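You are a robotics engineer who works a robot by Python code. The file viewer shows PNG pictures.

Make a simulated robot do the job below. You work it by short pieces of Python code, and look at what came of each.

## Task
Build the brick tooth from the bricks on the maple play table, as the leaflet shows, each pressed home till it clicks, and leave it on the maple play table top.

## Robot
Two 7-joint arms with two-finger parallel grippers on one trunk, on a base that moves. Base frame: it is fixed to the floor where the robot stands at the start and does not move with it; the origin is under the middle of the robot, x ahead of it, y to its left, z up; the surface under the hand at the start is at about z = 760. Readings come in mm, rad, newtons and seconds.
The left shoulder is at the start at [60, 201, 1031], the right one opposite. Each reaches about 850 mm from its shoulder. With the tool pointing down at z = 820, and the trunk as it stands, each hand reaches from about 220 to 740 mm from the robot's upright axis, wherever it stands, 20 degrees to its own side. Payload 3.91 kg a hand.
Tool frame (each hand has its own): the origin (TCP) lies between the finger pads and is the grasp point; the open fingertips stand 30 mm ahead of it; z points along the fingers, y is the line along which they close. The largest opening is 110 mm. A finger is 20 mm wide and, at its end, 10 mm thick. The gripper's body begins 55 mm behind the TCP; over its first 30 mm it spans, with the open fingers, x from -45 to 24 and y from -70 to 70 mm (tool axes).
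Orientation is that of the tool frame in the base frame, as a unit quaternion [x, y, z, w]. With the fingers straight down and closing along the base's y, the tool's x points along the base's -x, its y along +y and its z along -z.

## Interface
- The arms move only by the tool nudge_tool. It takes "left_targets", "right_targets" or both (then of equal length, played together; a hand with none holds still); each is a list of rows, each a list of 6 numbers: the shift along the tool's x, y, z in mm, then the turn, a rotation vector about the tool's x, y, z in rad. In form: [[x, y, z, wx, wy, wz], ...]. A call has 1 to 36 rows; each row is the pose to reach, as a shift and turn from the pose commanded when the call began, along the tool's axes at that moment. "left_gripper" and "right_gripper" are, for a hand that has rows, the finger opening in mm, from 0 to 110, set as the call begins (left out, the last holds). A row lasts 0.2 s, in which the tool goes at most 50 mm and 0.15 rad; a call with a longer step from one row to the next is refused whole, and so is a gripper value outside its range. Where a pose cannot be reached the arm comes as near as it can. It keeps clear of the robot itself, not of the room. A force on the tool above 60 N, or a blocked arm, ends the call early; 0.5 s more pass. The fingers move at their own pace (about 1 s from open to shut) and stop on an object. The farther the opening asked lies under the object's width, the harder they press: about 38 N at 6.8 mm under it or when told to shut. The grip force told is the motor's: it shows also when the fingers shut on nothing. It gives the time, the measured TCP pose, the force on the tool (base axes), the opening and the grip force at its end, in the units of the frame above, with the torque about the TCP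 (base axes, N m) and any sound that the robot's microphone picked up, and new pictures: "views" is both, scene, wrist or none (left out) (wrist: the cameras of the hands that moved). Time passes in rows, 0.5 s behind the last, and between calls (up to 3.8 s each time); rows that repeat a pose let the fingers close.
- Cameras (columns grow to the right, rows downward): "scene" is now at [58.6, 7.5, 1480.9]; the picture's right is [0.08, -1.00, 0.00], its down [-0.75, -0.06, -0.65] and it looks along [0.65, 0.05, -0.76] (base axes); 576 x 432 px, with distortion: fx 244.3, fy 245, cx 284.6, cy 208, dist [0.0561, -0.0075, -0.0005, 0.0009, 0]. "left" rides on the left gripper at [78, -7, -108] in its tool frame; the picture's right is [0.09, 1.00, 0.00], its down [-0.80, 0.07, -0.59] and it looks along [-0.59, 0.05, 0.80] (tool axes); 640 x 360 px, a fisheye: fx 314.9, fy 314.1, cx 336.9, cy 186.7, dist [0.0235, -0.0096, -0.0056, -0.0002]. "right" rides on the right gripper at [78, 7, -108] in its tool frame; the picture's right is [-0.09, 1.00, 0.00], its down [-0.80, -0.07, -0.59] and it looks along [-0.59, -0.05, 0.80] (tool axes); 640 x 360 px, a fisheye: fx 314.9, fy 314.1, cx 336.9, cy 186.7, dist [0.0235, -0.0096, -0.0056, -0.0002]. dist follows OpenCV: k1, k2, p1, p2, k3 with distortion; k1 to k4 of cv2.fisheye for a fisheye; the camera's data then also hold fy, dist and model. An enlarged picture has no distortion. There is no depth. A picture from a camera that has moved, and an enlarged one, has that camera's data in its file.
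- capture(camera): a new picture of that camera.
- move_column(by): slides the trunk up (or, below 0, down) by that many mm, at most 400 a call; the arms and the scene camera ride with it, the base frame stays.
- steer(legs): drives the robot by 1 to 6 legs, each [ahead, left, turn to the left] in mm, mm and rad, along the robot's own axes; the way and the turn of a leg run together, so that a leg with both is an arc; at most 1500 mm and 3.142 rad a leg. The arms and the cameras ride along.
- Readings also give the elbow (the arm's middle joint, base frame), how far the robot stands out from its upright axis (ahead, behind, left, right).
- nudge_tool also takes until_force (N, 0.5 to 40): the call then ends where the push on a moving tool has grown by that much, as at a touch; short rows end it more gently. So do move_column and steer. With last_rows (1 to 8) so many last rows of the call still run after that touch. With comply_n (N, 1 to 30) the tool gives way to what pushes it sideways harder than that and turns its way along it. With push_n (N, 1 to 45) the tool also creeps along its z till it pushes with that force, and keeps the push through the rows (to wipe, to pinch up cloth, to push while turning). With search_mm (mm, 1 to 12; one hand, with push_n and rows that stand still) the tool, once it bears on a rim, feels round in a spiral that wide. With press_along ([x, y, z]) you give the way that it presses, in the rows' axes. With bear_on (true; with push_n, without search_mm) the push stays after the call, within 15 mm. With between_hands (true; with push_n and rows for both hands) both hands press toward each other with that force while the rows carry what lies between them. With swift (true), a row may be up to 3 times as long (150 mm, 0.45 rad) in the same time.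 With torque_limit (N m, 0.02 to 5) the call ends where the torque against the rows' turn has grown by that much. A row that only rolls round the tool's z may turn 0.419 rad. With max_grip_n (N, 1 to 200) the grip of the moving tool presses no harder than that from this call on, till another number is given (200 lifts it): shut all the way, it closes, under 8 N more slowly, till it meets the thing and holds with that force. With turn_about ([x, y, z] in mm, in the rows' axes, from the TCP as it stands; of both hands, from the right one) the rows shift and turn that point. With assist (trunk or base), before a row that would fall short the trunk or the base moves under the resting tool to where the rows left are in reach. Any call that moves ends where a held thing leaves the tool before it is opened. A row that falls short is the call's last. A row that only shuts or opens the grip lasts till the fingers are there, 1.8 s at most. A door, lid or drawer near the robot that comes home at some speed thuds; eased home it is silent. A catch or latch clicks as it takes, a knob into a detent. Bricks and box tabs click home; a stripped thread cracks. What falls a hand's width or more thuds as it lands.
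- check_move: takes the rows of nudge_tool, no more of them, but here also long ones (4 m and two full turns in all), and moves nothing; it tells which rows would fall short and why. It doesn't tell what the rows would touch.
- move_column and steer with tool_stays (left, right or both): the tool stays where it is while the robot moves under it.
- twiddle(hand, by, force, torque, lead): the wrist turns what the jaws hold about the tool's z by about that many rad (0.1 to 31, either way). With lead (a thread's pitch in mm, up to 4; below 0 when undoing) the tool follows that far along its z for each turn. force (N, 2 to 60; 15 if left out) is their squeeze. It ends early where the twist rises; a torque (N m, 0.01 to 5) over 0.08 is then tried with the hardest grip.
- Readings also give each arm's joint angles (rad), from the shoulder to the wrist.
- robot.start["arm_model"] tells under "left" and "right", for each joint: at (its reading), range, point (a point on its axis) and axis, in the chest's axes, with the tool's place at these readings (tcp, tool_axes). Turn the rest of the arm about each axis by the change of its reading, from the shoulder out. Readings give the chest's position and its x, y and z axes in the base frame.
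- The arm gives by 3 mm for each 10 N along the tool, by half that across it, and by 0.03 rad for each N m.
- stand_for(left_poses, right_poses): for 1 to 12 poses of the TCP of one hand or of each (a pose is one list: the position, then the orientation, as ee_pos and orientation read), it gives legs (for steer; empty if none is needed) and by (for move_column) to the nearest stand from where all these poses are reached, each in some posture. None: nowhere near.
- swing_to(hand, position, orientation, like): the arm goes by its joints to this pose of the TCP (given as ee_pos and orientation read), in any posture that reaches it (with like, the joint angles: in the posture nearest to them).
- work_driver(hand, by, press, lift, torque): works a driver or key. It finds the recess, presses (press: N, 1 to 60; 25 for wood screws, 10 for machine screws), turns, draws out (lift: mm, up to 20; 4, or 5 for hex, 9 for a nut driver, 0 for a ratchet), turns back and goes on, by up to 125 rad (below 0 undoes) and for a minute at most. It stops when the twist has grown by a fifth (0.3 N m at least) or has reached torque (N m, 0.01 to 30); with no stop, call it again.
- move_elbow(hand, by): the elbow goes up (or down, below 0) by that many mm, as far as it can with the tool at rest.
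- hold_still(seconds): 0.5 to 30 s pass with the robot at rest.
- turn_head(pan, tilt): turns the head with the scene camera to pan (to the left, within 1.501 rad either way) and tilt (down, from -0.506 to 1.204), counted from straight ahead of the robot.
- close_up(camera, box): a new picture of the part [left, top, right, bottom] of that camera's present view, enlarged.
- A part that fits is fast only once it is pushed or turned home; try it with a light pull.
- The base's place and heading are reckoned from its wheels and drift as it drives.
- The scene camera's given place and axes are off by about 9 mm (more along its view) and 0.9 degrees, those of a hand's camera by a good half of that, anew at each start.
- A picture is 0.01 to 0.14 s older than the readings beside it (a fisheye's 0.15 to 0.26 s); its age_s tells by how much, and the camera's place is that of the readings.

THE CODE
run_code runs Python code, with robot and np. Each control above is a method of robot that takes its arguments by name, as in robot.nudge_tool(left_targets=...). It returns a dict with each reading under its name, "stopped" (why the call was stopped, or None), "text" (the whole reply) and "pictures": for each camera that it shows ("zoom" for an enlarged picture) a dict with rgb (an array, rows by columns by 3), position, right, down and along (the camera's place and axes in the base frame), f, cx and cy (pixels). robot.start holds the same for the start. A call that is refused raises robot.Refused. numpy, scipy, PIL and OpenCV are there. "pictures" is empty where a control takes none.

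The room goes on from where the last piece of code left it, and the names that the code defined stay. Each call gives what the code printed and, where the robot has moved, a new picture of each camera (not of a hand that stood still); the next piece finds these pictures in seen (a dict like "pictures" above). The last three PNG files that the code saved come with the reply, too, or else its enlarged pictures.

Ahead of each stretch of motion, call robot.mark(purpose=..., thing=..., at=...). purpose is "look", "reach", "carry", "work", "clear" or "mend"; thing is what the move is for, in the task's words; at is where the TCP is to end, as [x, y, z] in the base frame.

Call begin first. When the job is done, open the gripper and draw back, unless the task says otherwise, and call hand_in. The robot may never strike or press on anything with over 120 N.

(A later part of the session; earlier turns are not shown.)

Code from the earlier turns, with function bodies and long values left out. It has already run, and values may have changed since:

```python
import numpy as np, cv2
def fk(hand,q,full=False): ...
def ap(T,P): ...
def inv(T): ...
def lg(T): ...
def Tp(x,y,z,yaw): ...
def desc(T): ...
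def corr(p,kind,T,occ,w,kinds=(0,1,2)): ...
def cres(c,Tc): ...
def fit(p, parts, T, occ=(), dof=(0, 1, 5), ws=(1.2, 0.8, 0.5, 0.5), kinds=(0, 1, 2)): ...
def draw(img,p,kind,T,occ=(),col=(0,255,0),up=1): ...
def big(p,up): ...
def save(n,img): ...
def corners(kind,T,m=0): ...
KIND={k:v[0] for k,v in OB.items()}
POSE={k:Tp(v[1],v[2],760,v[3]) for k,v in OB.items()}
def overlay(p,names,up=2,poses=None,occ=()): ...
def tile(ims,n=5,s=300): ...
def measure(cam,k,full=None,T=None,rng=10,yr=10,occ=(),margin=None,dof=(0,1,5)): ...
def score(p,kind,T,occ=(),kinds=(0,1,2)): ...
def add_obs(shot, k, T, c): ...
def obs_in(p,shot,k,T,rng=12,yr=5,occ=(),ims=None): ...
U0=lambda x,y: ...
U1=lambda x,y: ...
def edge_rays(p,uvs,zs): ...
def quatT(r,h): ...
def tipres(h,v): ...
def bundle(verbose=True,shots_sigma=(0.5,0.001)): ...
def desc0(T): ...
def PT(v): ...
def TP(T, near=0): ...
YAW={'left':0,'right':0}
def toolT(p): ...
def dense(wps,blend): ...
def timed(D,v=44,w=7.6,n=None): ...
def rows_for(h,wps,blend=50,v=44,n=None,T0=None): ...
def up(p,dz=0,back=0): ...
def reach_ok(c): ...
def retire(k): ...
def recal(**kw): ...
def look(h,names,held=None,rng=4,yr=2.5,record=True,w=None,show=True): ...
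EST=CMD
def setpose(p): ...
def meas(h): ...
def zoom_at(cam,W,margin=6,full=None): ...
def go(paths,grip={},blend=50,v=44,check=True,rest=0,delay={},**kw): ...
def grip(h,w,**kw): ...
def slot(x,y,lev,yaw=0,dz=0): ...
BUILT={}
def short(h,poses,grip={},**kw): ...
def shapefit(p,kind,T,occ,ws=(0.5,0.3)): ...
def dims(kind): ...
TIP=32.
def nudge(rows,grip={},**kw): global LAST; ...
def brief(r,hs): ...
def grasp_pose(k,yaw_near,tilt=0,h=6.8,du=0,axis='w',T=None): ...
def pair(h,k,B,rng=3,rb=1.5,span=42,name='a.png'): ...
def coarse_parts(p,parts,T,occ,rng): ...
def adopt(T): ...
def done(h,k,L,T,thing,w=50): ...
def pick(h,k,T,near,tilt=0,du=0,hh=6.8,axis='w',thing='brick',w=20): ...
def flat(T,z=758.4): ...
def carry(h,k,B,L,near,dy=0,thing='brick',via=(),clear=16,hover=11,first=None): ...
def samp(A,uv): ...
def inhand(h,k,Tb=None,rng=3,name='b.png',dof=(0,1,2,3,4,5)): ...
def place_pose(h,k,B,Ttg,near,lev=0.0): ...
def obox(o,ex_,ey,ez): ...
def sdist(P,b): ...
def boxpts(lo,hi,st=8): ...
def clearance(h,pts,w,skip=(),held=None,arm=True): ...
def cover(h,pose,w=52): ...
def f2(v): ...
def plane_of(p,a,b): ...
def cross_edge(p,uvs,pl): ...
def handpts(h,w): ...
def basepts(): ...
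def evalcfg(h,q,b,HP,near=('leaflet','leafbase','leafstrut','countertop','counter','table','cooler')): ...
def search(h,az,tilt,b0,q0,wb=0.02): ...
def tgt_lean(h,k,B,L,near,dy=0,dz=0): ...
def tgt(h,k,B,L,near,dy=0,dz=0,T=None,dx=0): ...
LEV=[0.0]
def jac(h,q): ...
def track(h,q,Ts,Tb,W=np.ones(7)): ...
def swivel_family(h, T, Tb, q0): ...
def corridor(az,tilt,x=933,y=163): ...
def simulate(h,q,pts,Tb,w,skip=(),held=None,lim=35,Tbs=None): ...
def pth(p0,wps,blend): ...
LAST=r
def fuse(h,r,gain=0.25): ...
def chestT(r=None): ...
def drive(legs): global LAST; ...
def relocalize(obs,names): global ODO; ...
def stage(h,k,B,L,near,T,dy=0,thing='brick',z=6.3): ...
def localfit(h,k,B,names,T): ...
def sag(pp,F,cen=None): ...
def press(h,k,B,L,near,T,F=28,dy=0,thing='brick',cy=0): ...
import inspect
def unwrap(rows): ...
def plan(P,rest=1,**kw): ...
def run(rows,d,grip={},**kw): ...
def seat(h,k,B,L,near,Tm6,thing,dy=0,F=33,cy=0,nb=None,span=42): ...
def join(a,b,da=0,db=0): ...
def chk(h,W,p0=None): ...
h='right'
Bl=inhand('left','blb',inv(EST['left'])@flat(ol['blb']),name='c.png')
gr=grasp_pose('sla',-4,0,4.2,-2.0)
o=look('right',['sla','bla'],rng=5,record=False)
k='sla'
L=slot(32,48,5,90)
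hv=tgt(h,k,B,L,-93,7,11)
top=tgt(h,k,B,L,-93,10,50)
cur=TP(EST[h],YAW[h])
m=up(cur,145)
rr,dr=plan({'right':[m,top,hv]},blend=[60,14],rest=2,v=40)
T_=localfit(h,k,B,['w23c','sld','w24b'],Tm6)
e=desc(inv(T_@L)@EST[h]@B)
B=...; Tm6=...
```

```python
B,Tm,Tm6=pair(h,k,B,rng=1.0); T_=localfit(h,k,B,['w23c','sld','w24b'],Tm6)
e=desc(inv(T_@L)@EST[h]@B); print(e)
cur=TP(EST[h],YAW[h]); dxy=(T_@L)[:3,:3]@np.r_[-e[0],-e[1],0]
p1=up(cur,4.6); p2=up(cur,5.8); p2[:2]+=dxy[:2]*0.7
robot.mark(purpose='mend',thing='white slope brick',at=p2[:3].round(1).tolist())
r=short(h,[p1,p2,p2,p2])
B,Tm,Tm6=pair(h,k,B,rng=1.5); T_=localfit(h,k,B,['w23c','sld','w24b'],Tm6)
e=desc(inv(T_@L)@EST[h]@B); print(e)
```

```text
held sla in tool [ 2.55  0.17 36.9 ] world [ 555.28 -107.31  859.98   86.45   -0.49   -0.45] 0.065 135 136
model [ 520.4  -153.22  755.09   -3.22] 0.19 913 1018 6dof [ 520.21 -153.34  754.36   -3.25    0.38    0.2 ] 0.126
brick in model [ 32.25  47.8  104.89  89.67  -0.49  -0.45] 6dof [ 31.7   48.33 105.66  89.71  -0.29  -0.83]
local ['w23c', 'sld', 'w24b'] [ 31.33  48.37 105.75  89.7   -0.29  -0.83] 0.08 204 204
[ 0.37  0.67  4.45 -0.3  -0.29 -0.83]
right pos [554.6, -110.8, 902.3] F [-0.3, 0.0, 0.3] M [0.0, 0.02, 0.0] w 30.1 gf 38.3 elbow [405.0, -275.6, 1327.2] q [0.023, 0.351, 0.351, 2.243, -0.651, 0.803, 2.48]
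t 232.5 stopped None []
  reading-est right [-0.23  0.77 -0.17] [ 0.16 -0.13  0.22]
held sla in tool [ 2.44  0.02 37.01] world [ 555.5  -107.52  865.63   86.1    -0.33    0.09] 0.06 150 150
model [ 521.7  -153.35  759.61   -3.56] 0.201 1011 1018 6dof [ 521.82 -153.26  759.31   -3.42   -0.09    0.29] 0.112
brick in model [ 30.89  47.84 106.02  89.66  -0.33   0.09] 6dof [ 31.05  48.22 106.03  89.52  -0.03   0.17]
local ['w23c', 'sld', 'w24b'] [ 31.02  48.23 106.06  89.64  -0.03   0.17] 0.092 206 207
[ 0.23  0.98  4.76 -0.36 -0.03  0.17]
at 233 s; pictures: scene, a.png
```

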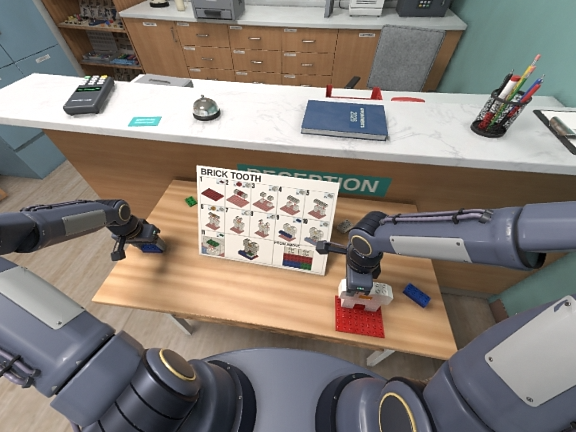

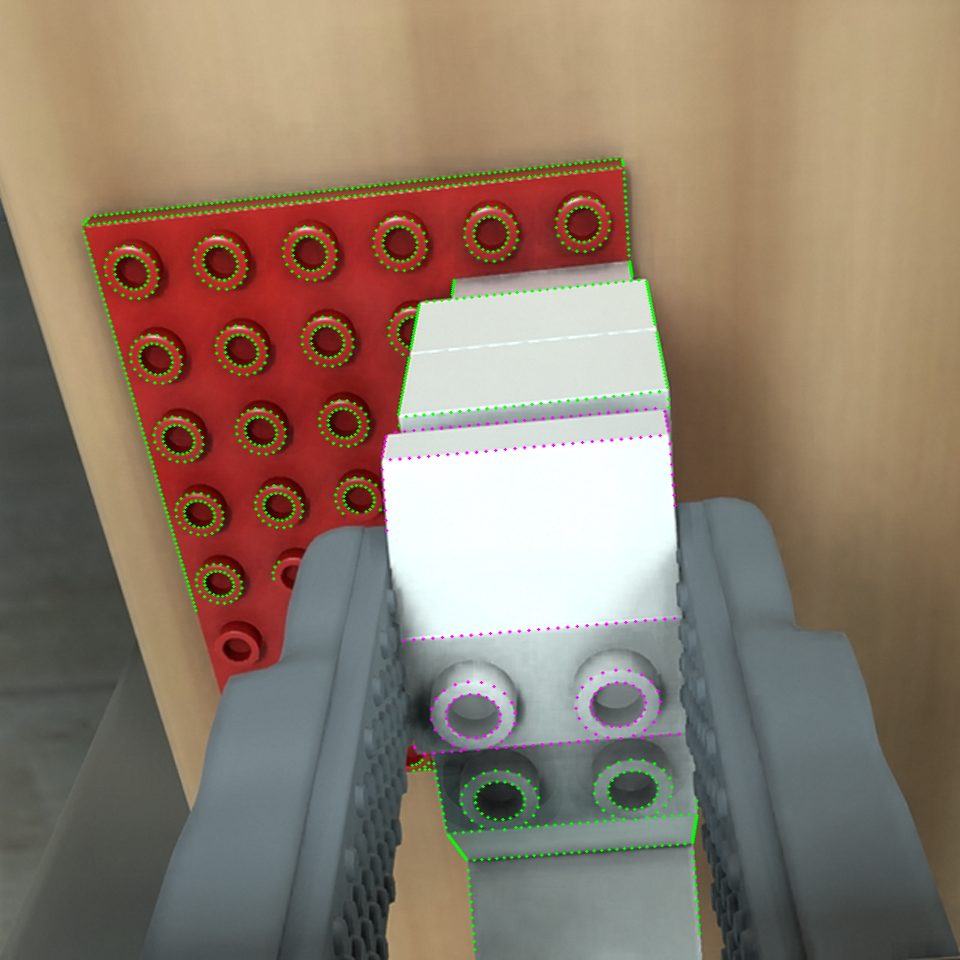

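```python
q_=tgt(h,k,B,L,-93,0.1,5.4,T_)
r=short(h,[q_,q_,q_])
B,Tm,Tm6=pair(h,k,B,rng=1.5); T_=localfit(h,k,B,['w23c','sld','w24b'],Tm6)
e=desc(inv(T_@L)@EST[h]@B); print(e)
if abs(e[0])<0.6 and abs(e[1])<0.6:
    r,ok=press(h,k,B,L,-93,T_,F=28,dy=0.1,thing='white slope brick'); print(ok)
    B,Tm,Tm6=pair(h,k,B,rng=1.5)
```

```text
right pos [556.4, -111.6, 903.2] F [0.4, -0.4, 0.0] M [-0.01, 0.01, -0.01] w 30.1 gf 37.7 elbow [400.0, -277.2, 1325.6] q [0.023, 0.349, 0.351, 2.243, -0.656, 0.798, 2.475]
t 233.2 stopped None []
  reading-est right [ 0.17 -0.23 -0.12] [-0.31 -0.03  0.02]
held sla in tool [ 2.54  0.   36.93] world [ 556.55 -107.67  866.31   86.44   -0.52    0.06] 0.068 149 149
model [ 521.42 -152.92  760.38   -3.64] 0.214 1016 1031 6dof [ 521.09 -153.12  759.41   -3.7     0.28    0.28] 0.108
brick in model [ 32.18  47.39 105.94  90.08  -0.52   0.06] 6dof [ 31.93  48.17 106.83  90.15  -0.24  -0.21]
local ['w23c', 'sld', 'w24b'] [ 31.89  48.2  106.8   90.27  -0.24  -0.21] 0.085 210 211
[ 0.2   0.11  5.5   0.27 -0.24 -0.21]
right pos [554.8, -111.4, 897.1] F [-0.7, -0.3, 4.1] M [0.02, 0.01, 0.01] w 30.1 gf 38.1 elbow [409.2, -278.9, 1324.1] q [0.019, 0.365, 0.337, 2.244, -0.67, 0.78, 2.484]
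t 235.5 stopped None ['heard: click']
True
held sla in tool [ 2.41  0.09 36.98] world [ 556.7  -107.99  860.38   86.4    -0.19   -0.26] 0.058 134 134
model [ 520.98 -153.72  759.42   -3.72] 0.23 975 998 6dof [ 520.71 -153.84  758.91   -3.85    0.32    0.12] 0.105
brick in model [ 32.68  47.95 100.96  90.12  -0.19  -0.26] 6dof [ 32.28  48.38 101.54  90.25  -0.07  -0.57]
at 236 s; pictures: scene, right, a.png
```

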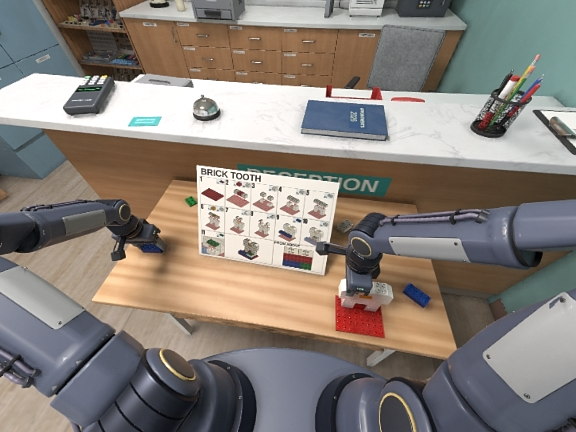

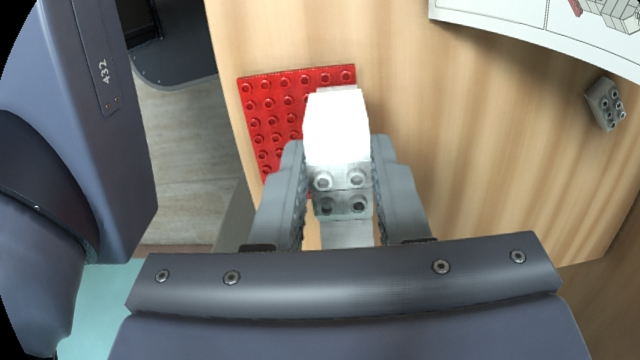

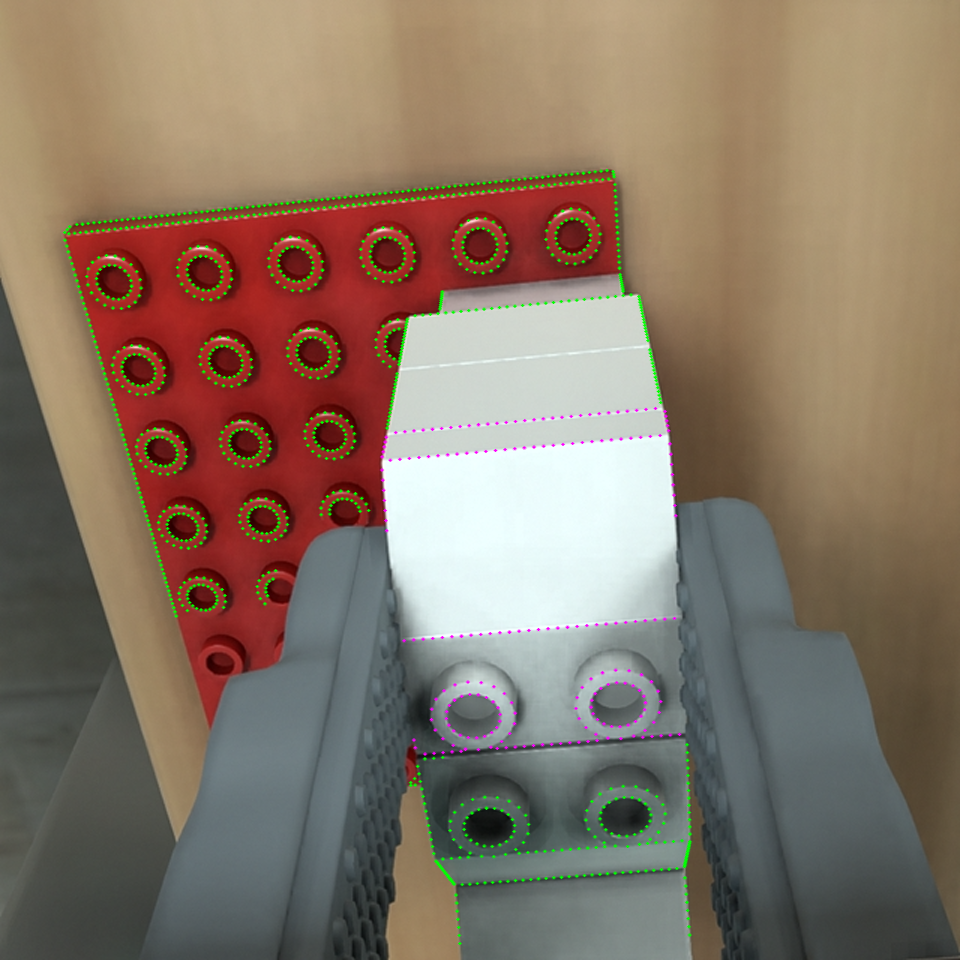

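```python
cr=done(h,k,L,Tm6,'white slope brick',w=48)
POSE['bla']=Tp(592.5,-323.8,758.6,48.2)
for tl in (42,47):
    gr=grasp_pose('bla',-130,tl,6.9,0); print(gr)
    W=[up(cr,45),up(gr,135)+[-10,70,0,14,-18,0],up(gr,40)]
    q=simulate('right',LAST['right_joint angles'],pth(cr,W,[22,50]),chestT(),48,skip=('sla',),lim=45)
    q=simulate('right',q,pth(up(gr,40),[gr],[]),chestT(),48,skip=('bla',),lim=45)
    B_=inv(PT(gr))@POSE['bla']; t=TP(POSE['plate']@slot(-32,-32,0,90)@inv(B_),-90); print(t)
    W2=[up(gr,35),up(t,28)+[0,-60,0,0,0,0],up(t,20)+[0,-5,0,0,0,0],t]
    q=simulate('right',q,pth(gr,W2,[25,30,10]),chestT(),31,skip=('bla',),held=('bla',B_),lim=45)
    print(chk('right',W+[gr]+W2))
cl=TP(EST['left'],YAW['left']); Ll=slot(-32,32,0,90)
hvl=tgt('left','blb',Bl,Ll,-3,0,11); print(cl,hvl)
Wl=[up(cl,50)+[-12,0,0,0,0,0],np.array([590,440,860,0,-10,0]),up(hvl,30)+[10,130,0,0,0,0],up(hvl,14)+[0,5,0,0,0,0],hvl]
q=simulate('left',LAST['left_joint angles'],pth(cl,Wl,[25,60,50,12]),chestT(),63,skip=('blb',),held=('blb',Bl),lim=50)
print({n:LAST[n] for n in LAST if 'stand' in n or 'chest' in n})
```

```text
right pos [554.7, -111.0, 897.1] F [-0.7, 0.7, 0.0] M [-0.02, 0.01, 0.01] w 48.5 gf 0.1 elbow [405.7, -277.7, 1325.3] q [0.017, 0.365, 0.337, 2.246, -0.672, 0.778, 2.487]
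t 236.7 stopped None []
  reading-est right [-0.2   0.7   0.09] [-0.25  0.07 -0.23]
[ 578.23 -339.76  795.97 -131.8    42.      0.  ]
right 11 rows q [1.09 0.46 0.18 2.03 0.71 0.68 0.71] elbow [ 357. -394. 1268.] margin 0.42 err 0.0
     [('finger/sld', (9, 0)), ('finger/w23c', (14, 0)), ('finger/slc', (16, 5)), ('finger/slb', (19, 3)), ('finger/org', (25, 0)), ('finger/bla', (25, 10)), ('finger/w24b', (32, 0)), ('finger/w23d', (32, 6))]
right 4 rows q [1.13 0.59 0.19 2.   0.75 0.61 0.62] elbow [ 368. -419. 1236.] margin 0.63 err 0.0
     [('finger/table', (7, 3))]
[ 485.2  -204.99  801.87  -93.85   42.     -0.  ]
right 10 rows q [0.96 0.56 0.19 2.29 0.37 0.58 0.5 ] elbow [ 390. -401. 1248.] margin 0.36 err 0.0
     [('held/plate', (-5, 9)), ('finger/plate', (2, 9)), ('held/table', (6, 9)), ('body/w23d', (9, 9)), ('body/slc', (9, 9)), ('finger/table', (13, 9)), ('finger/w23d', (15, 7)), ('finger/w24a', (15, 7)), ('held/w24a', (16, 5)), ('finger/w22c', (16, 9))]
every row is in reach
[ 576.9  -341.25  794.64 -131.8    47.      0.  ]
right 12 rows q [1.13 0.5  0.16 2.01 0.79 0.77 0.6 ] elbow [ 357. -403. 1258.] margin 0.42 err 0.0
     [('finger/sld', (9, 0)), ('finger/w23c', (14, 0)), ('finger/slc', (14, 5)), ('finger/slb', (19, 4)), ('finger/org', (24, 0)), ('finger/bla', (25, 11)), ('finger/w24b', (31, 0)), ('finger/w23d', (33, 6))]
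right 4 rows q [1.15 0.63 0.17 1.97 0.82 0.7  0.51] elbow [ 368. -428. 1226.] margin 0.65 err 0.0
     [('finger/table', (7, 3)), ('body/table', (41, 3))]
[ 485.07 -206.97  800.54  -93.85   47.     -0.  ]
right 10 rows q [0.98 0.6  0.16 2.24 0.42 0.67 0.41] elbow [ 394. -409. 1237.] margin 0.41 err 0.0
     [('held/plate', (-5, 9)), ('finger/plate', (2, 9)), ('held/table', (6, 9)), ('finger/table', (13, 9)), ('finger/w24a', (15, 7)), ('body/w23d', (15, 9)), ('held/w24a', (16, 5)), ('finger/w22c', (16, 9)), ('finger/w23a', (16, 9)), ('body/slc', (16, 9))]
every row is in reach
[688.34 515.73 798.49   1.61  -9.99   0.05] [ 484.75 -119.34  815.98   -3.61   -9.99    0.05]
left 20 rows q [-0.63  1.19  0.61  1.85 -1.26  0.96  2.01] elbow [ 539.  109. 1213.] margin 0.2 err 0.0
     [('held/plate', (6, 19)), ('held/table', (10, 0)), ('finger/plate', (14, 19)), ('finger/table', (18, 0)), ('body/slb', (19, 19)), ('body/slc', (19, 19)), ('body/sla', (20, 19)), ('body/sld', (20, 19)), ('body/w23c', (23, 19)), ('body/w23d', (23, 19))]
{'stands out': [497.0, 287.0, 534.0, 383.0], 'chest position': [227.5, 35.0, 1029.8], 'chest axes': [[1.0, 0.0062, -0.0016], [-0.0062, 1.0, -0.0008], [0.0016, 0.0008, 1.0]]}
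at 237 s; pictures: scene, right
```

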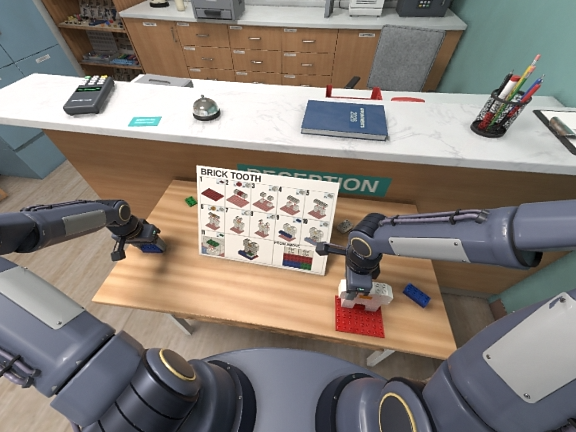

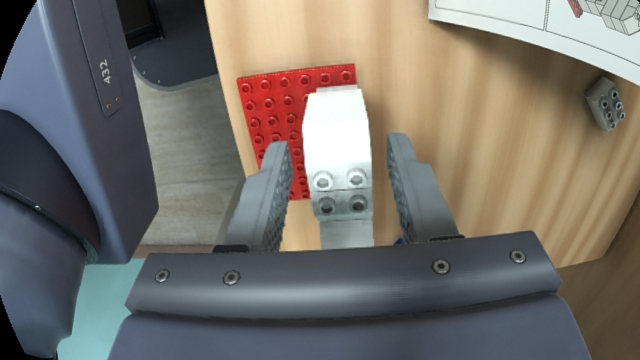

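```python
gr=grasp_pose('bla',-130,46,6.9,0)
W=[up(cr,55),up(gr,150)+[-10,62,0,14,-20,0],up(gr,40)]
rr,dr=plan({'right':W},blend=[22,45],rest=0,v=36)
q=simulate('right',LAST['right_joint angles'],dr['right'][1],chestT(),48,skip=('sla',),lim=40)
rl,dl=plan({'left':Wl},blend=[25,60,50,12],rest=2,v=42)
rows=join(rl,rr); t_=robot.check_move(**{a+'_targets':x for a,x in rows.items()})['text']; print(t_); assert 'every row' in t_
h='left';k='blb';B=Bl;L=Ll
robot.mark(purpose='carry',thing='blue 2x4 brick',at=tgt(h,k,B,L,-3)[:3].round(1).tolist())
r=run(rows,{**dl,**dr})
B,Tm,Tm6=pair(h,k,B,rng=5,span=52)
```

```text
12 every row is in reach
right 12 rows q [1.07 0.49 0.1  2.01 0.81 0.77 0.59] elbow [ 364. -397. 1262.] margin 0.42 err 0.0
     [('finger/sld', (9, 0)), ('finger/w23c', (13, 0)), ('finger/org', (24, 0)), ('finger/bla', (25, 11)), ('finger/w24b', (30, 0)), ('finger/slc', (30, 5)), ('finger/slb', (32, 3))]
22 every row is in reach
every row is in reach
left pos [485.8, -121.6, 813.4] F [0.4, 0.4, 0.0] M [-0.02, -0.02, 0.0] w 62.3 gf 38.6 elbow [535.7, 106.8, 1209.4] q [-0.63, 1.185, 0.609, 1.854, -1.265, 0.965, 2.014]
right pos [576.6, -342.4, 834.0] F [0.3, 0.3, 0.0] M [0.0, 0.0, 0.0] w 48.5 gf 0.0 elbow [365.9, -396.8, 1264.7] q [1.047, 0.478, 0.072, 2.021, 0.826, 0.78, 0.581]
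t 241.8 stopped None []
  reading-est left [ 1.05 -0.26 -1.5 ] [-0.31 -0.19  0.05]
  reading-est right [-1.78  0.01 -1.46] [ 0.24 -0.05 -0.01]
held blb in tool [ 0.94 -0.01 40.84] world [ 491.19 -119.79  775.22   86.07   -0.27   -0.2 ] 0.087 413 416
model [ 522.87 -151.04  759.82   -3.53] 0.179 548 598 6dof [ 522.83 -151.01  759.85   -3.47    0.04    0.11] 0.159
brick in model [-33.54  29.25  15.4   89.6   -0.27  -0.2 ] 6dof [-33.48  29.28  15.28  89.55  -0.16  -0.24]
at 242 s; pictures: scene, right, left, a.png
```

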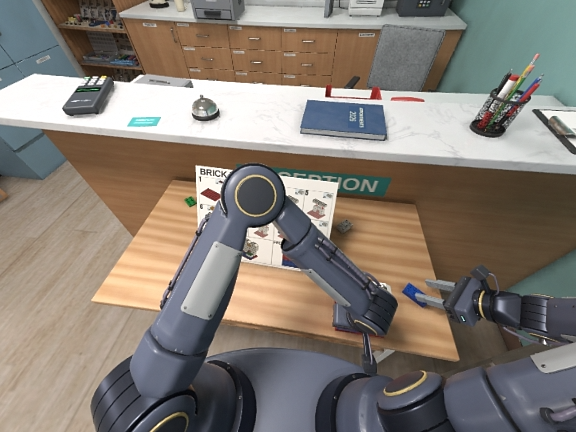

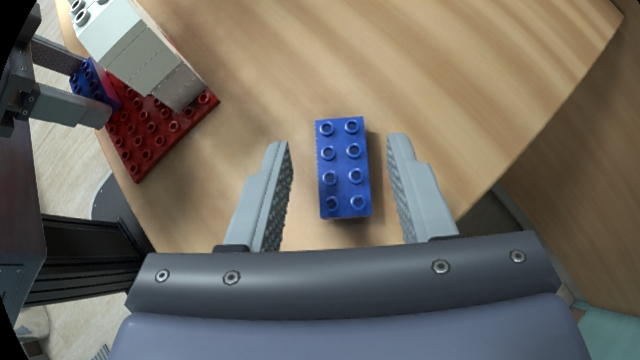

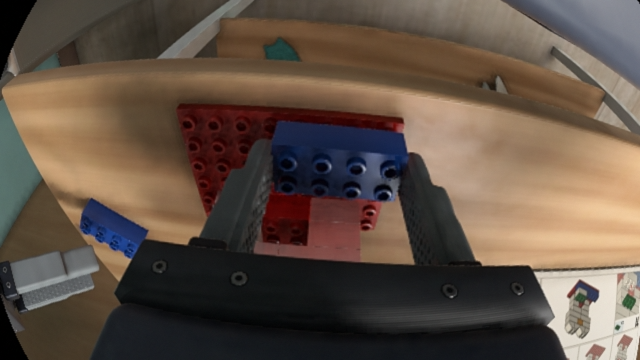

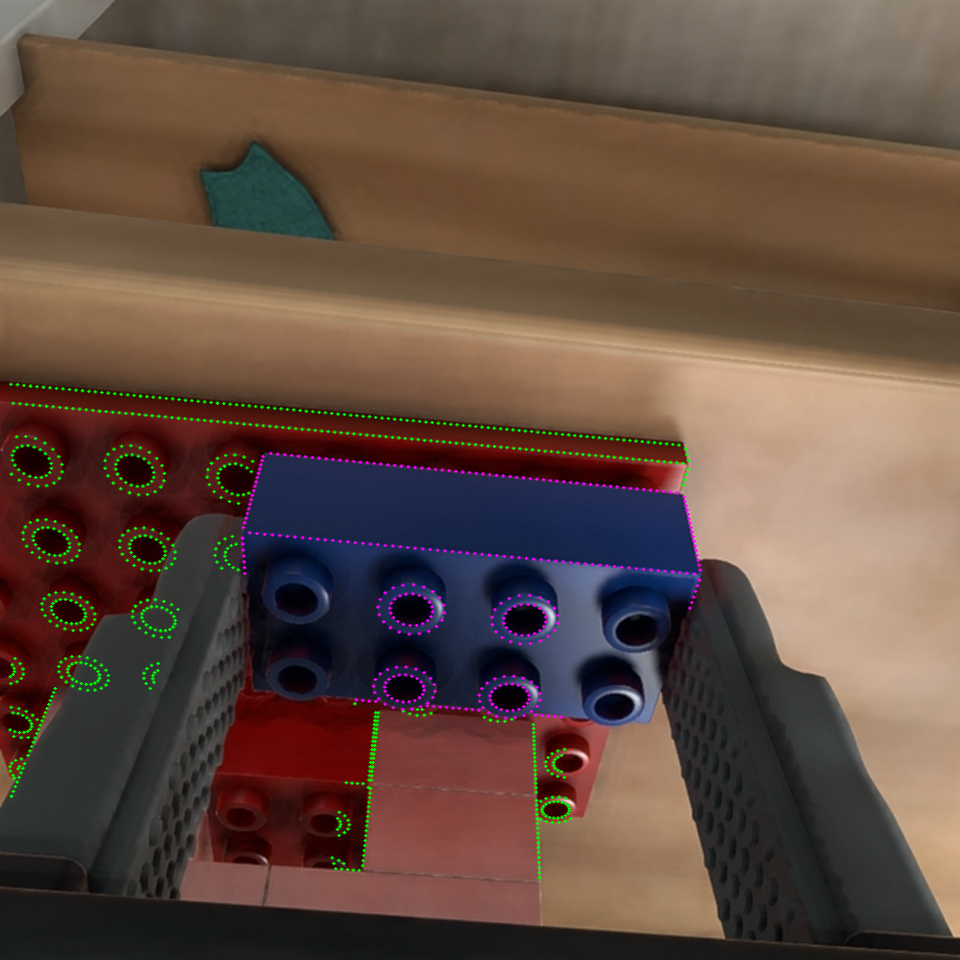

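```python
src=inspect.getsource(pair).replace("fingerocc(Tt,31.5)","fingerocc(Tt,LAST[h+'_gripper_width']+1.2)"); exec(src)
src=inspect.getsource(localfit).replace("fingerocc(Tt,31.5)","fingerocc(Tt,LAST[h+'_gripper_width']+1.2)"); exec(src)
B,Tm,Tm6=pair(h,k,B,rng=4,span=64)
o=look('right',['bla'],rng=5,record=False); POSE['bla']=flat(o['bla'],758.6)
gr=grasp_pose('bla',-130,46,7.0,0,T=flat(o['bla']))
rr,dr=plan({'right':[up(gr,18),gr]},blend=10,v=13,rest=0)
adopt(Tm6)
LEV[0]=0.6; q_=tgt(h,k,B,L,-3,0,6.3,Tm6); m_=tgt(h,k,B,L,-3,-0.5,8,Tm6); LEV[0]=0
robot.mark(purpose='carry',thing='blue 2x4 brick',at=q_[:3].round(1).tolist())
r=run(join({'left':[lg(inv(EST[h])@PT(p)) for p in (m_,q_)]},rr),dr)
B,Tm,Tm6=pair(h,k,B,rng=1.5,span=64)
e=desc(inv(Tm6@L)@EST[h]@B); print(e)
```

```text
held blb in tool [ 0.94 -0.01 40.84] world [ 491.2  -119.79  775.22   86.07   -0.27   -0.21] 0.087 413 416
model [ 522.92 -151.04  759.71   -3.54] 0.21 740 764 6dof [ 522.88 -151.01  759.72   -3.46    0.12    0.2 ] 0.208
brick in model [-33.59  29.24  15.51  89.61  -0.27  -0.21] 6dof [-33.55  29.31  15.32  89.53  -0.07  -0.33]
right30 bla [ 593.09 -323.32  758.47   48.38] was [ 592.5 -323.8  758.6   48.2] 0.11 459 462 True
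6 every row is in reach
left pos [487.0, -119.4, 811.8] F [0.0, 0.1, 0.2] M [0.0, -0.01, 0.01] w 62.3 gf 38.0 elbow [537.2, 109.2, 1210.7] q [-0.627, 1.187, 0.6, 1.861, -1.272, 0.956, 2.023]
right pos [577.3, -341.6, 794.7] F [-0.6, -0.2, -0.1] M [-0.01, 0.0, 0.02] w 48.5 gf 0.0 elbow [379.1, -419.6, 1233.0] q [1.075, 0.602, 0.087, 1.99, 0.873, 0.719, 0.482]
t 243.4 stopped None []
  reading-est left [ 0.56 -0.77 -0.23] [-0.28 -0.34  0.04]
  reading-est right [-1.05  0.03 -0.1 ] [0.14 0.01 0.1 ]
held blb in tool [ 0.94 -0.01 40.85] world [ 493.09 -117.33  771.45   86.51   -0.29   -0.07] 0.085 413 416
model [ 522.49 -152.97  760.07   -3.47] 0.199 791 812 6dof [ 522.53 -152.98  760.06   -3.39   -0.04    0.11] 0.196
brick in model [-31.51  33.79  11.38  89.98  -0.29  -0.07] 6dof [-31.49  33.86  11.35  89.9   -0.18  -0.03]
[ 1.86 -0.51  6.05 -0.1  -0.18 -0.03]
at 243 s; pictures: scene, right, left, a.png
```

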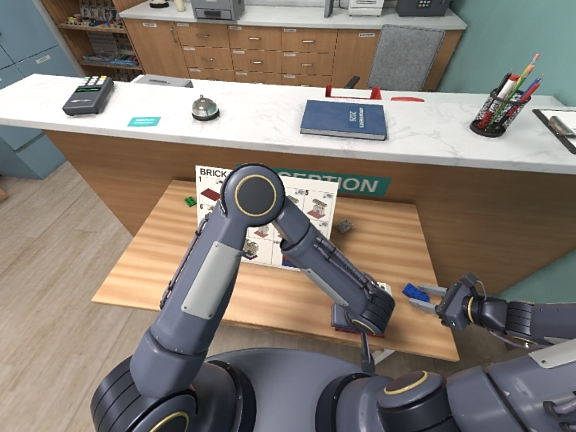

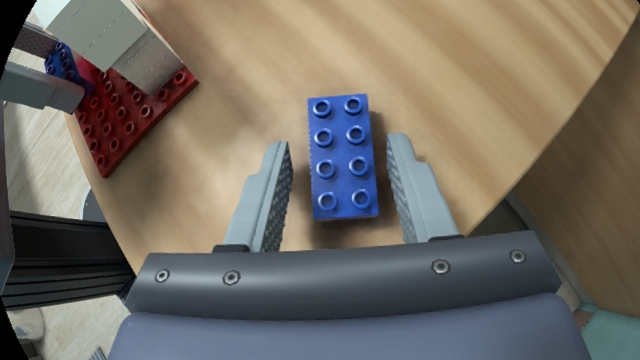

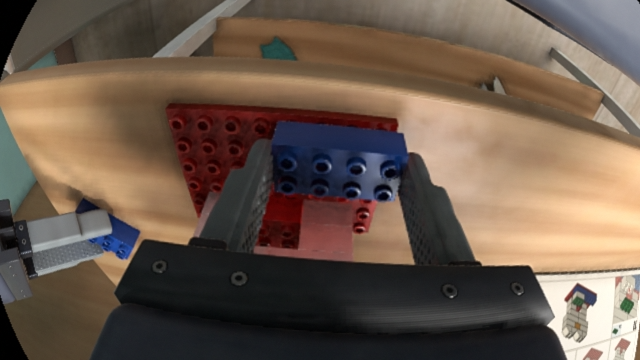

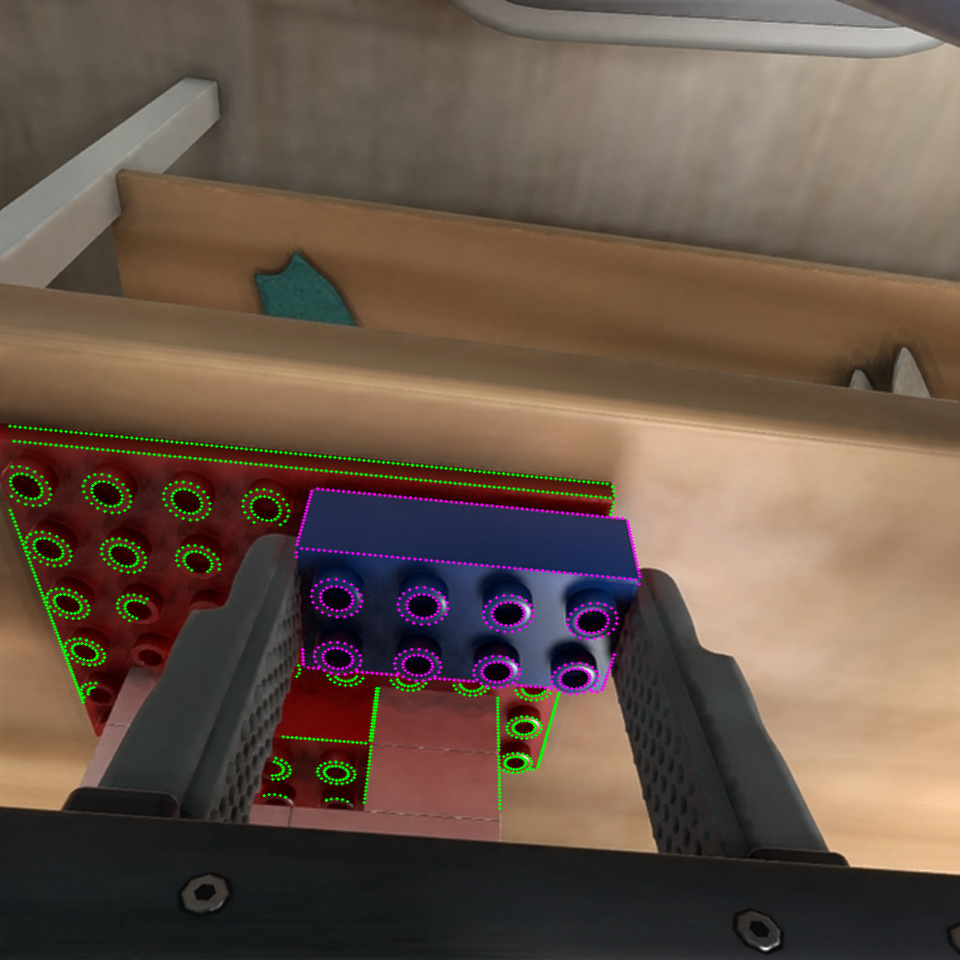

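```python
q_=tgt(h,k,B,L,-3,0,5.6,Tm6)
r=nudge({'left':[lg(inv(EST[h])@PT(q_))]*3,'right':[np.zeros(6)]*3},{'right':20})
B,Tm,Tm6=pair(h,k,B,rng=1.5,span=64)
e=desc(inv(Tm6@L)@EST[h]@B); print(e)
if abs(e[0])<0.8 and abs(e[1])<0.8 and e[2]>4.5:
    r,ok=press(h,k,B,L,-3,Tm6,F=37,dy=0,thing='blue 2x4 brick'); print(ok)
    B,Tm,Tm6=pair(h,k,B,rng=1.5,span=64)
Br=inhand('right','bla',inv(EST['right'])@flat(o['bla']),name='c.png'); print('tip clearance',min(ap(inv(Br),[x,0,TIP])[2] for x in(-10,10)).round(2))
```

```text
left pos [485.8, -120.9, 809.4] F [-0.6, 0.1, 0.1] M [-0.02, -0.04, -0.01] w 62.3 gf 37.8 elbow [538.2, 106.0, 1209.8] q [-0.63, 1.192, 0.6, 1.854, -1.271, 0.958, 2.023]
right pos [577.6, -341.6, 794.7] F [0.9, -0.2, 1.1] M [0.01, -0.01, 0.0] w 30.3 gf 37.5 elbow [379.2, -421.3, 1232.1] q [1.073, 0.602, 0.087, 1.988, 0.871, 0.719, 0.485]
t 244.1 stopped None []
  reading-est left [ 0.2  0.1 -0.5] [-0.21 -0.21  0.12]
  reading-est right [-0.19  0.17 -0.02] [ 0.19 -0.11  0.13]
held blb in tool [ 0.94 -0.   40.85] world [ 492.56 -119.09  770.87   86.6    -0.37   -0.12] 0.082 413 417
model [ 522.21 -152.8   760.26   -3.44] 0.207 790 810 6dof [ 522.27 -152.81  760.21   -3.33   -0.04    0.16] 0.204
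brick in model [-31.61  31.87  10.61  90.04  -0.37  -0.12] 6dof [-31.6   31.97  10.59  89.93  -0.21  -0.08]
[-0.03 -0.4   5.29 -0.07 -0.21 -0.08]
left pos [484.8, -120.5, 803.7] F [0.2, -0.2, -0.9] M [0.01, 0.04, 0.02] w 62.3 gf 38.3 elbow [536.5, 103.7, 1207.0] q [-0.634, 1.197, 0.588, 1.855, -1.278, 0.939, 2.033]
t 246.4 stopped None ['heard: click']
  reading-est left [-0.5   0.22 -0.85] [ 0.2   0.02 -0.02]
True
held blb in tool [ 0.93 -0.02 40.82] world [ 492.08 -119.02  764.91   86.65   -0.24   -0.1 ] 0.083 413 416
model [ 521.79 -152.73  759.74   -3.69] 0.201 754 773 6dof [ 521.98 -152.8   759.57   -3.37   -0.08    0.42] 0.176
brick in model [-31.82  31.73   5.16  90.35  -0.24  -0.1 ] 6dof [-31.83  32.     5.15  90.02   0.17  -0.03]
held bla in tool [-11.67  -0.17  40.67] world [ 591.35 -324.52  758.14   48.36    0.2     0.23] 0.103 433 444
tip clearance 7.21
at 246 s; pictures: scene, right, left, a.png, c.png
```

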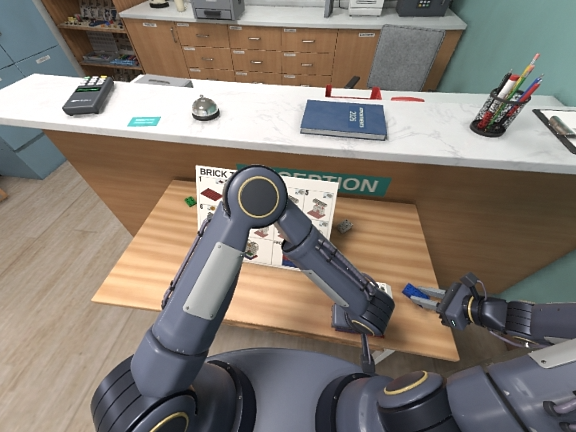

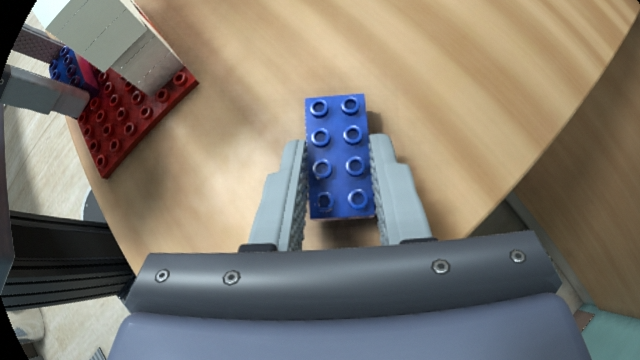

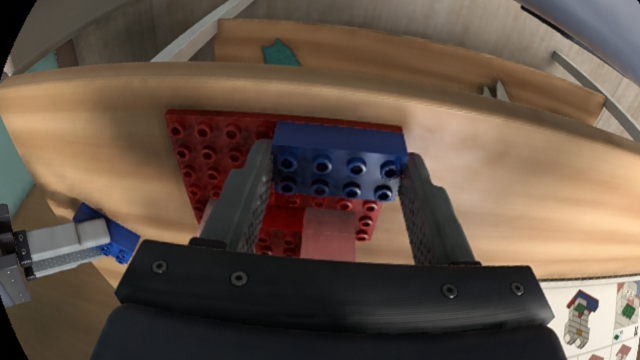

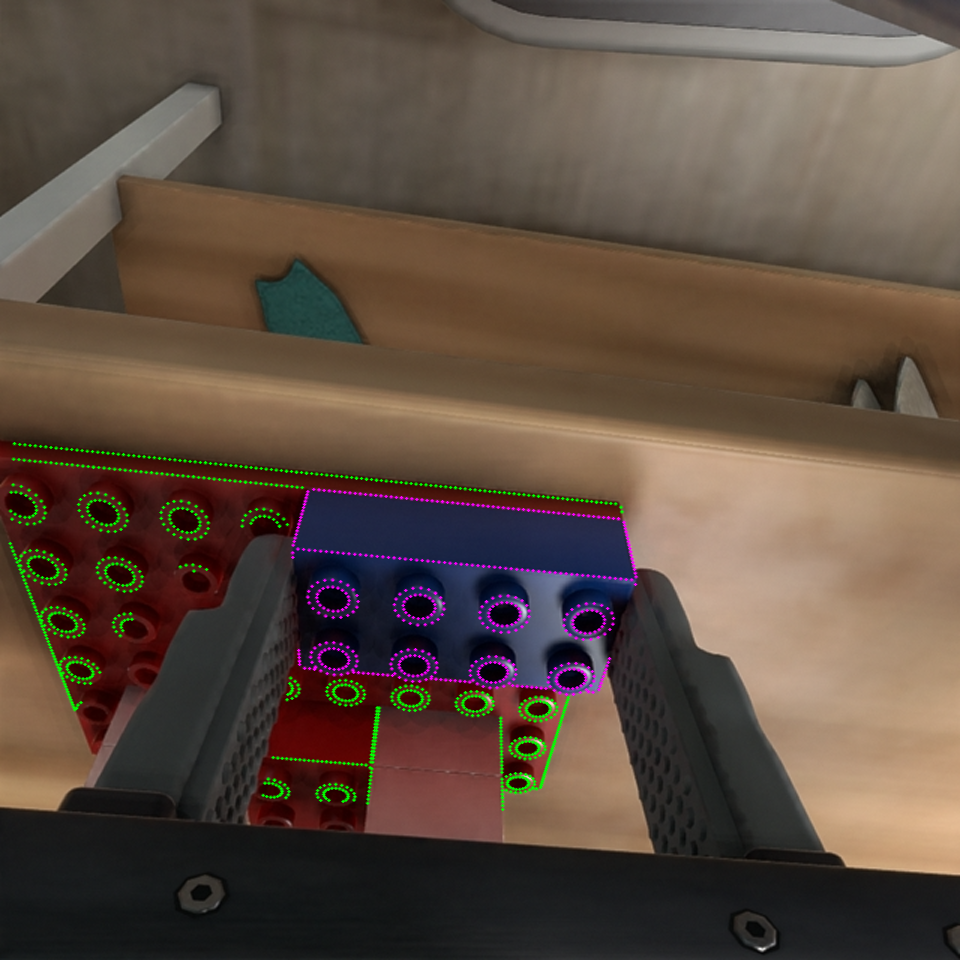

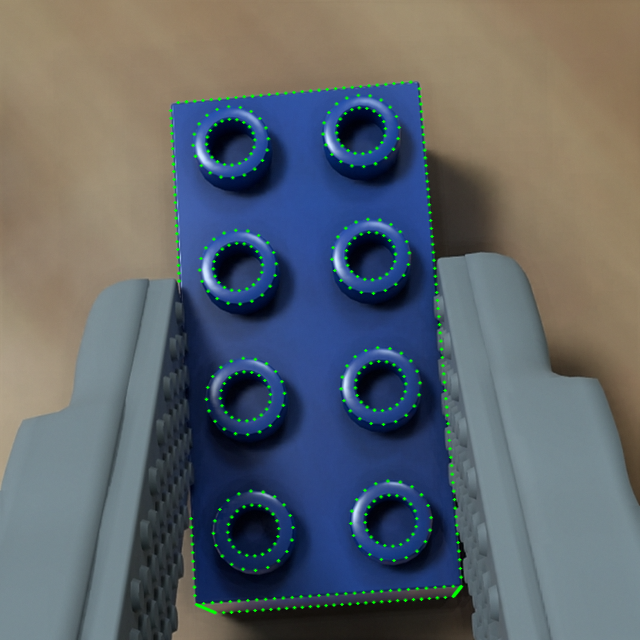

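```python
BUILT[k]=L; d_=desc0(Tm6); adopt(Tp(d_[0],d_[1],759.2,d_[3]))
print(KIND['grn'],dims(KIND['grn']))
J=fk('left',np.array([0,0,0,0.03,0,0,0.]),True)[2]; print('max reach',np.linalg.norm(J[5]-J[1]))
def sh(p,D): p=np.array(p,float); p[:2]-=D; return p
cl=TP(EST['left'],YAW['left']); cr=TP(EST['right'],YAW['right'])
gw=grasp_pose('w23e',40,-10,6.9,0,'l'); Bw=inv(PT(gw))@POSE['w23e']; tw=TP(POSE['plate']@slot(-32,-40,1,-90)@inv(Bw),0); print(gw,tw)
for tl in (-20,):
    gg=grasp_pose('grn',-46,tl,1.0,0,'l'); Bg=inv(PT(gg))@POSE['grn']; tg=TP(POSE['plate']@slot(-32,-40,2,90)@inv(Bg),0); print(gg,tg)
    for D in ((0,0),(0,60),(0,100),(0,140),(-30,100),(-60,0)):
        D=np.array(D); print('---',D)
        print(' grn pick',chk('left',[up(cl,60),np.array([600,300,900,-20,tl,0]),sh(up(gg,30),D)+[-80,60,0,0,0,0],sh(gg,D)])[:170])
        print(' grn place',chk('left',[up(cl,60),sh(up(tg,20),D),sh(tg,D)])[:170])
```

```text
(3, 2, 'g') (23.76, 15.76, 6.4)
max reach 649.8489935248425
[ 823.9  -145.07  798.75   40.62  -10.      0.  ] [ 482.14 -190.53  823.85   -3.37  -10.     -0.  ]
[906.77 471.04 793.09 -46.25 -20.     0.  ] [ 476.76 -190.21  837.39   -3.37  -20.      0.  ]
--- [0 0]
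 grn pick every row is in reach
 grn place left hand would fall short: row 2, 3 (row 2: the arm would meet the other arm; short by 61.0 mm and 0.14 rad; the last pose is in reach with the trunk moved by -200.0 mm;
--- [ 0 60]
 grn pick every row is in reach
 grn place left hand would fall short: row 2 (row 2: the arm would meet the other arm; short by 102.0 mm and 0.14 rad; another posture of the arm reaches the last pose; with assist 
--- [  0 100]
 grn pick every row is in reach
 grn place every row is in reach
--- [  0 140]
 grn pick every row is in reach
 grn place every row is in reach
--- [-30 100]
 grn pick every row is in reach
 grn place every row is in reach
--- [-60   0]
 grn pick left hand would fall short: row 4 (row 4: joint 4 at its end (1 is at the shoulder); short by 100.0 mm and 0.0 rad; no clear posture reaches the last pose from here; it d
 grn place every row is in reach
at 246 s; pictures: scene
```

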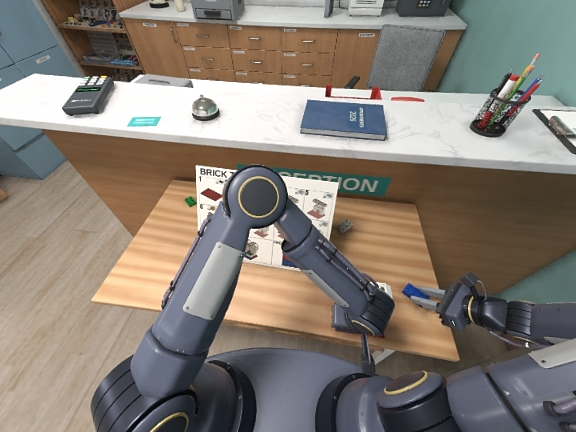

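```python
robot.mark(purpose='clear',thing='blue 2x4 brick',at=(EST['left'][:3,3]+[0,0,35]).round(1).tolist())
grip('left',78); cl=TP(EST['left'],YAW['left'])
Wl=[up(cl,38)+[-3,0,0,0,0,0],up(cl,50)+[10,150,0,0,0,0],np.array([590,430,870,-35,-17,0]),np.array([720,530,865,-46,-20,0])]
rl,dl=plan({'left':Wl},blend=[20,60,80],rest=0)
q=simulate('left',LAST['left_joint angles'],dl['left'][1],chestT(),78,skip=('blb',),lim=50)
h='right';k='bla';B=Br; L=slot(-32,-32,0,90); POSE['plate']=Tp(-1,0,0,0)@POSE['plate']
hv=tgt(h,k,B,L,-93,-7,12); cr=TP(EST[h],YAW[h]); print(cr,hv)
W=[up(cr,35),up(hv,14)+[0,-55,0,-3,0,0],hv]
rr,dr=plan({'right':W},blend=[25,35],rest=2,v=30)
q=simulate('right',LAST['right_joint angles'],dr['right'][1],chestT(),31,skip=(k,),held=(k,B),lim=45)
rows=join(rl,rr,0,max(0,len(rl['left'])-len(rr['right'])-3)); t_=robot.check_move(**{a+'_targets':x for a,x in rows.items()})['text']; print(t_); assert 'every row' in t_
robot.mark(purpose='carry',thing='blue 2x4 brick',at=tgt(h,k,B,L,-93)[:3].round(1).tolist())
r=run(rows,{**dl,**dr})
B,Tm,Tm6=pair(h,k,B,rng=5,span=56)
```

```text
left pos [485.2, -120.3, 803.7] F [0.1, 0.0, -0.9] M [0.01, 0.0, 0.01] w 78.6 gf 0.0 elbow [536.5, 103.7, 1207.0] q [-0.632, 1.199, 0.588, 1.855, -1.278, 0.939, 2.03]
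t 247.2 stopped None []
  reading-est left [ 0.34  0.9  -0.68] [0.1  0.22 0.06]
20 every row is in reach
left 20 rows q [ 1.15  0.82  0.85  1.29 -0.63  1.03 -1.14] elbow [ 385.  526. 1169.] margin 0.17 err 0.0
     [('finger/plate', (15, 0)), ('body/sla', (20, 0)), ('body/slb', (20, 0)), ('body/slc', (20, 0)), ('body/sld', (20, 0)), ('body/w23c', (24, 0)), ('body/w23d', (24, 0)), ('body/org', (24, 0)), ('finger/table', (25, 0)), ('body/w24a', (38, 0))]
[ 577.49 -340.48  794.79 -131.7    45.98    0.14] [ 485.75 -210.97  813.16  -93.43   45.98    0.14]
12 every row is in reach
right 10 rows q [0.89 0.54 0.08 2.25 0.46 0.71 0.4 ] elbow [ 396. -393. 1255.] margin 0.4 err 0.0
     [('held/table', (7, 0)), ('held/plate', (7, 9)), ('held/blb', (8, 9)), ('finger/table', (14, 0)), ('finger/w24a', (15, 7)), ('finger/plate', (15, 9)), ('finger/w22c', (17, 9)), ('finger/w23a', (17, 9)), ('held/w24a', (18, 5)), ('finger/w23d', (18, 9))]
every row is in reach
left pos [716.0, 529.9, 863.1] F [-0.1, 0.3, 0.2] M [-0.02, 0.0, 0.01] w 78.6 gf 0.1 elbow [377.9, 529.5, 1170.7] q [1.171, 0.817, 0.878, 1.318, -0.644, 1.031, -1.119]
right pos [486.1, -212.6, 812.5] F [1.2, 0.2, -0.2] M [0.04, 0.0, -0.04] w 30.4 gf 37.7 elbow [394.7, -391.4, 1252.8] q [0.895, 0.536, 0.07, 2.253, 0.469, 0.721, 0.386]
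t 252.3 stopped None []
  reading-est left [-1.46  0.68 -1.32] [ 0.13 -0.07 -0.4 ]
  reading-est right [ 0.87 -0.49 -0.82] [-0.27  0.15  0.22]
held bla in tool [-11.59   0.15  40.46] world [ 487.31 -190.07  776.51   86.41    0.34   -0.44] 0.106 417 426
model [ 520.48 -152.89  758.66   -3.25] 0.172 732 767 6dof [ 520.42 -152.91  758.67   -3.17    0.2    -0.13] 0.143
brick in model [-31.   -39.    17.85  89.66   0.34  -0.44] 6dof [-31.06 -38.97  17.65  89.58   0.21  -0.65]
at 252 s; pictures: scene, right, left, a.png
```

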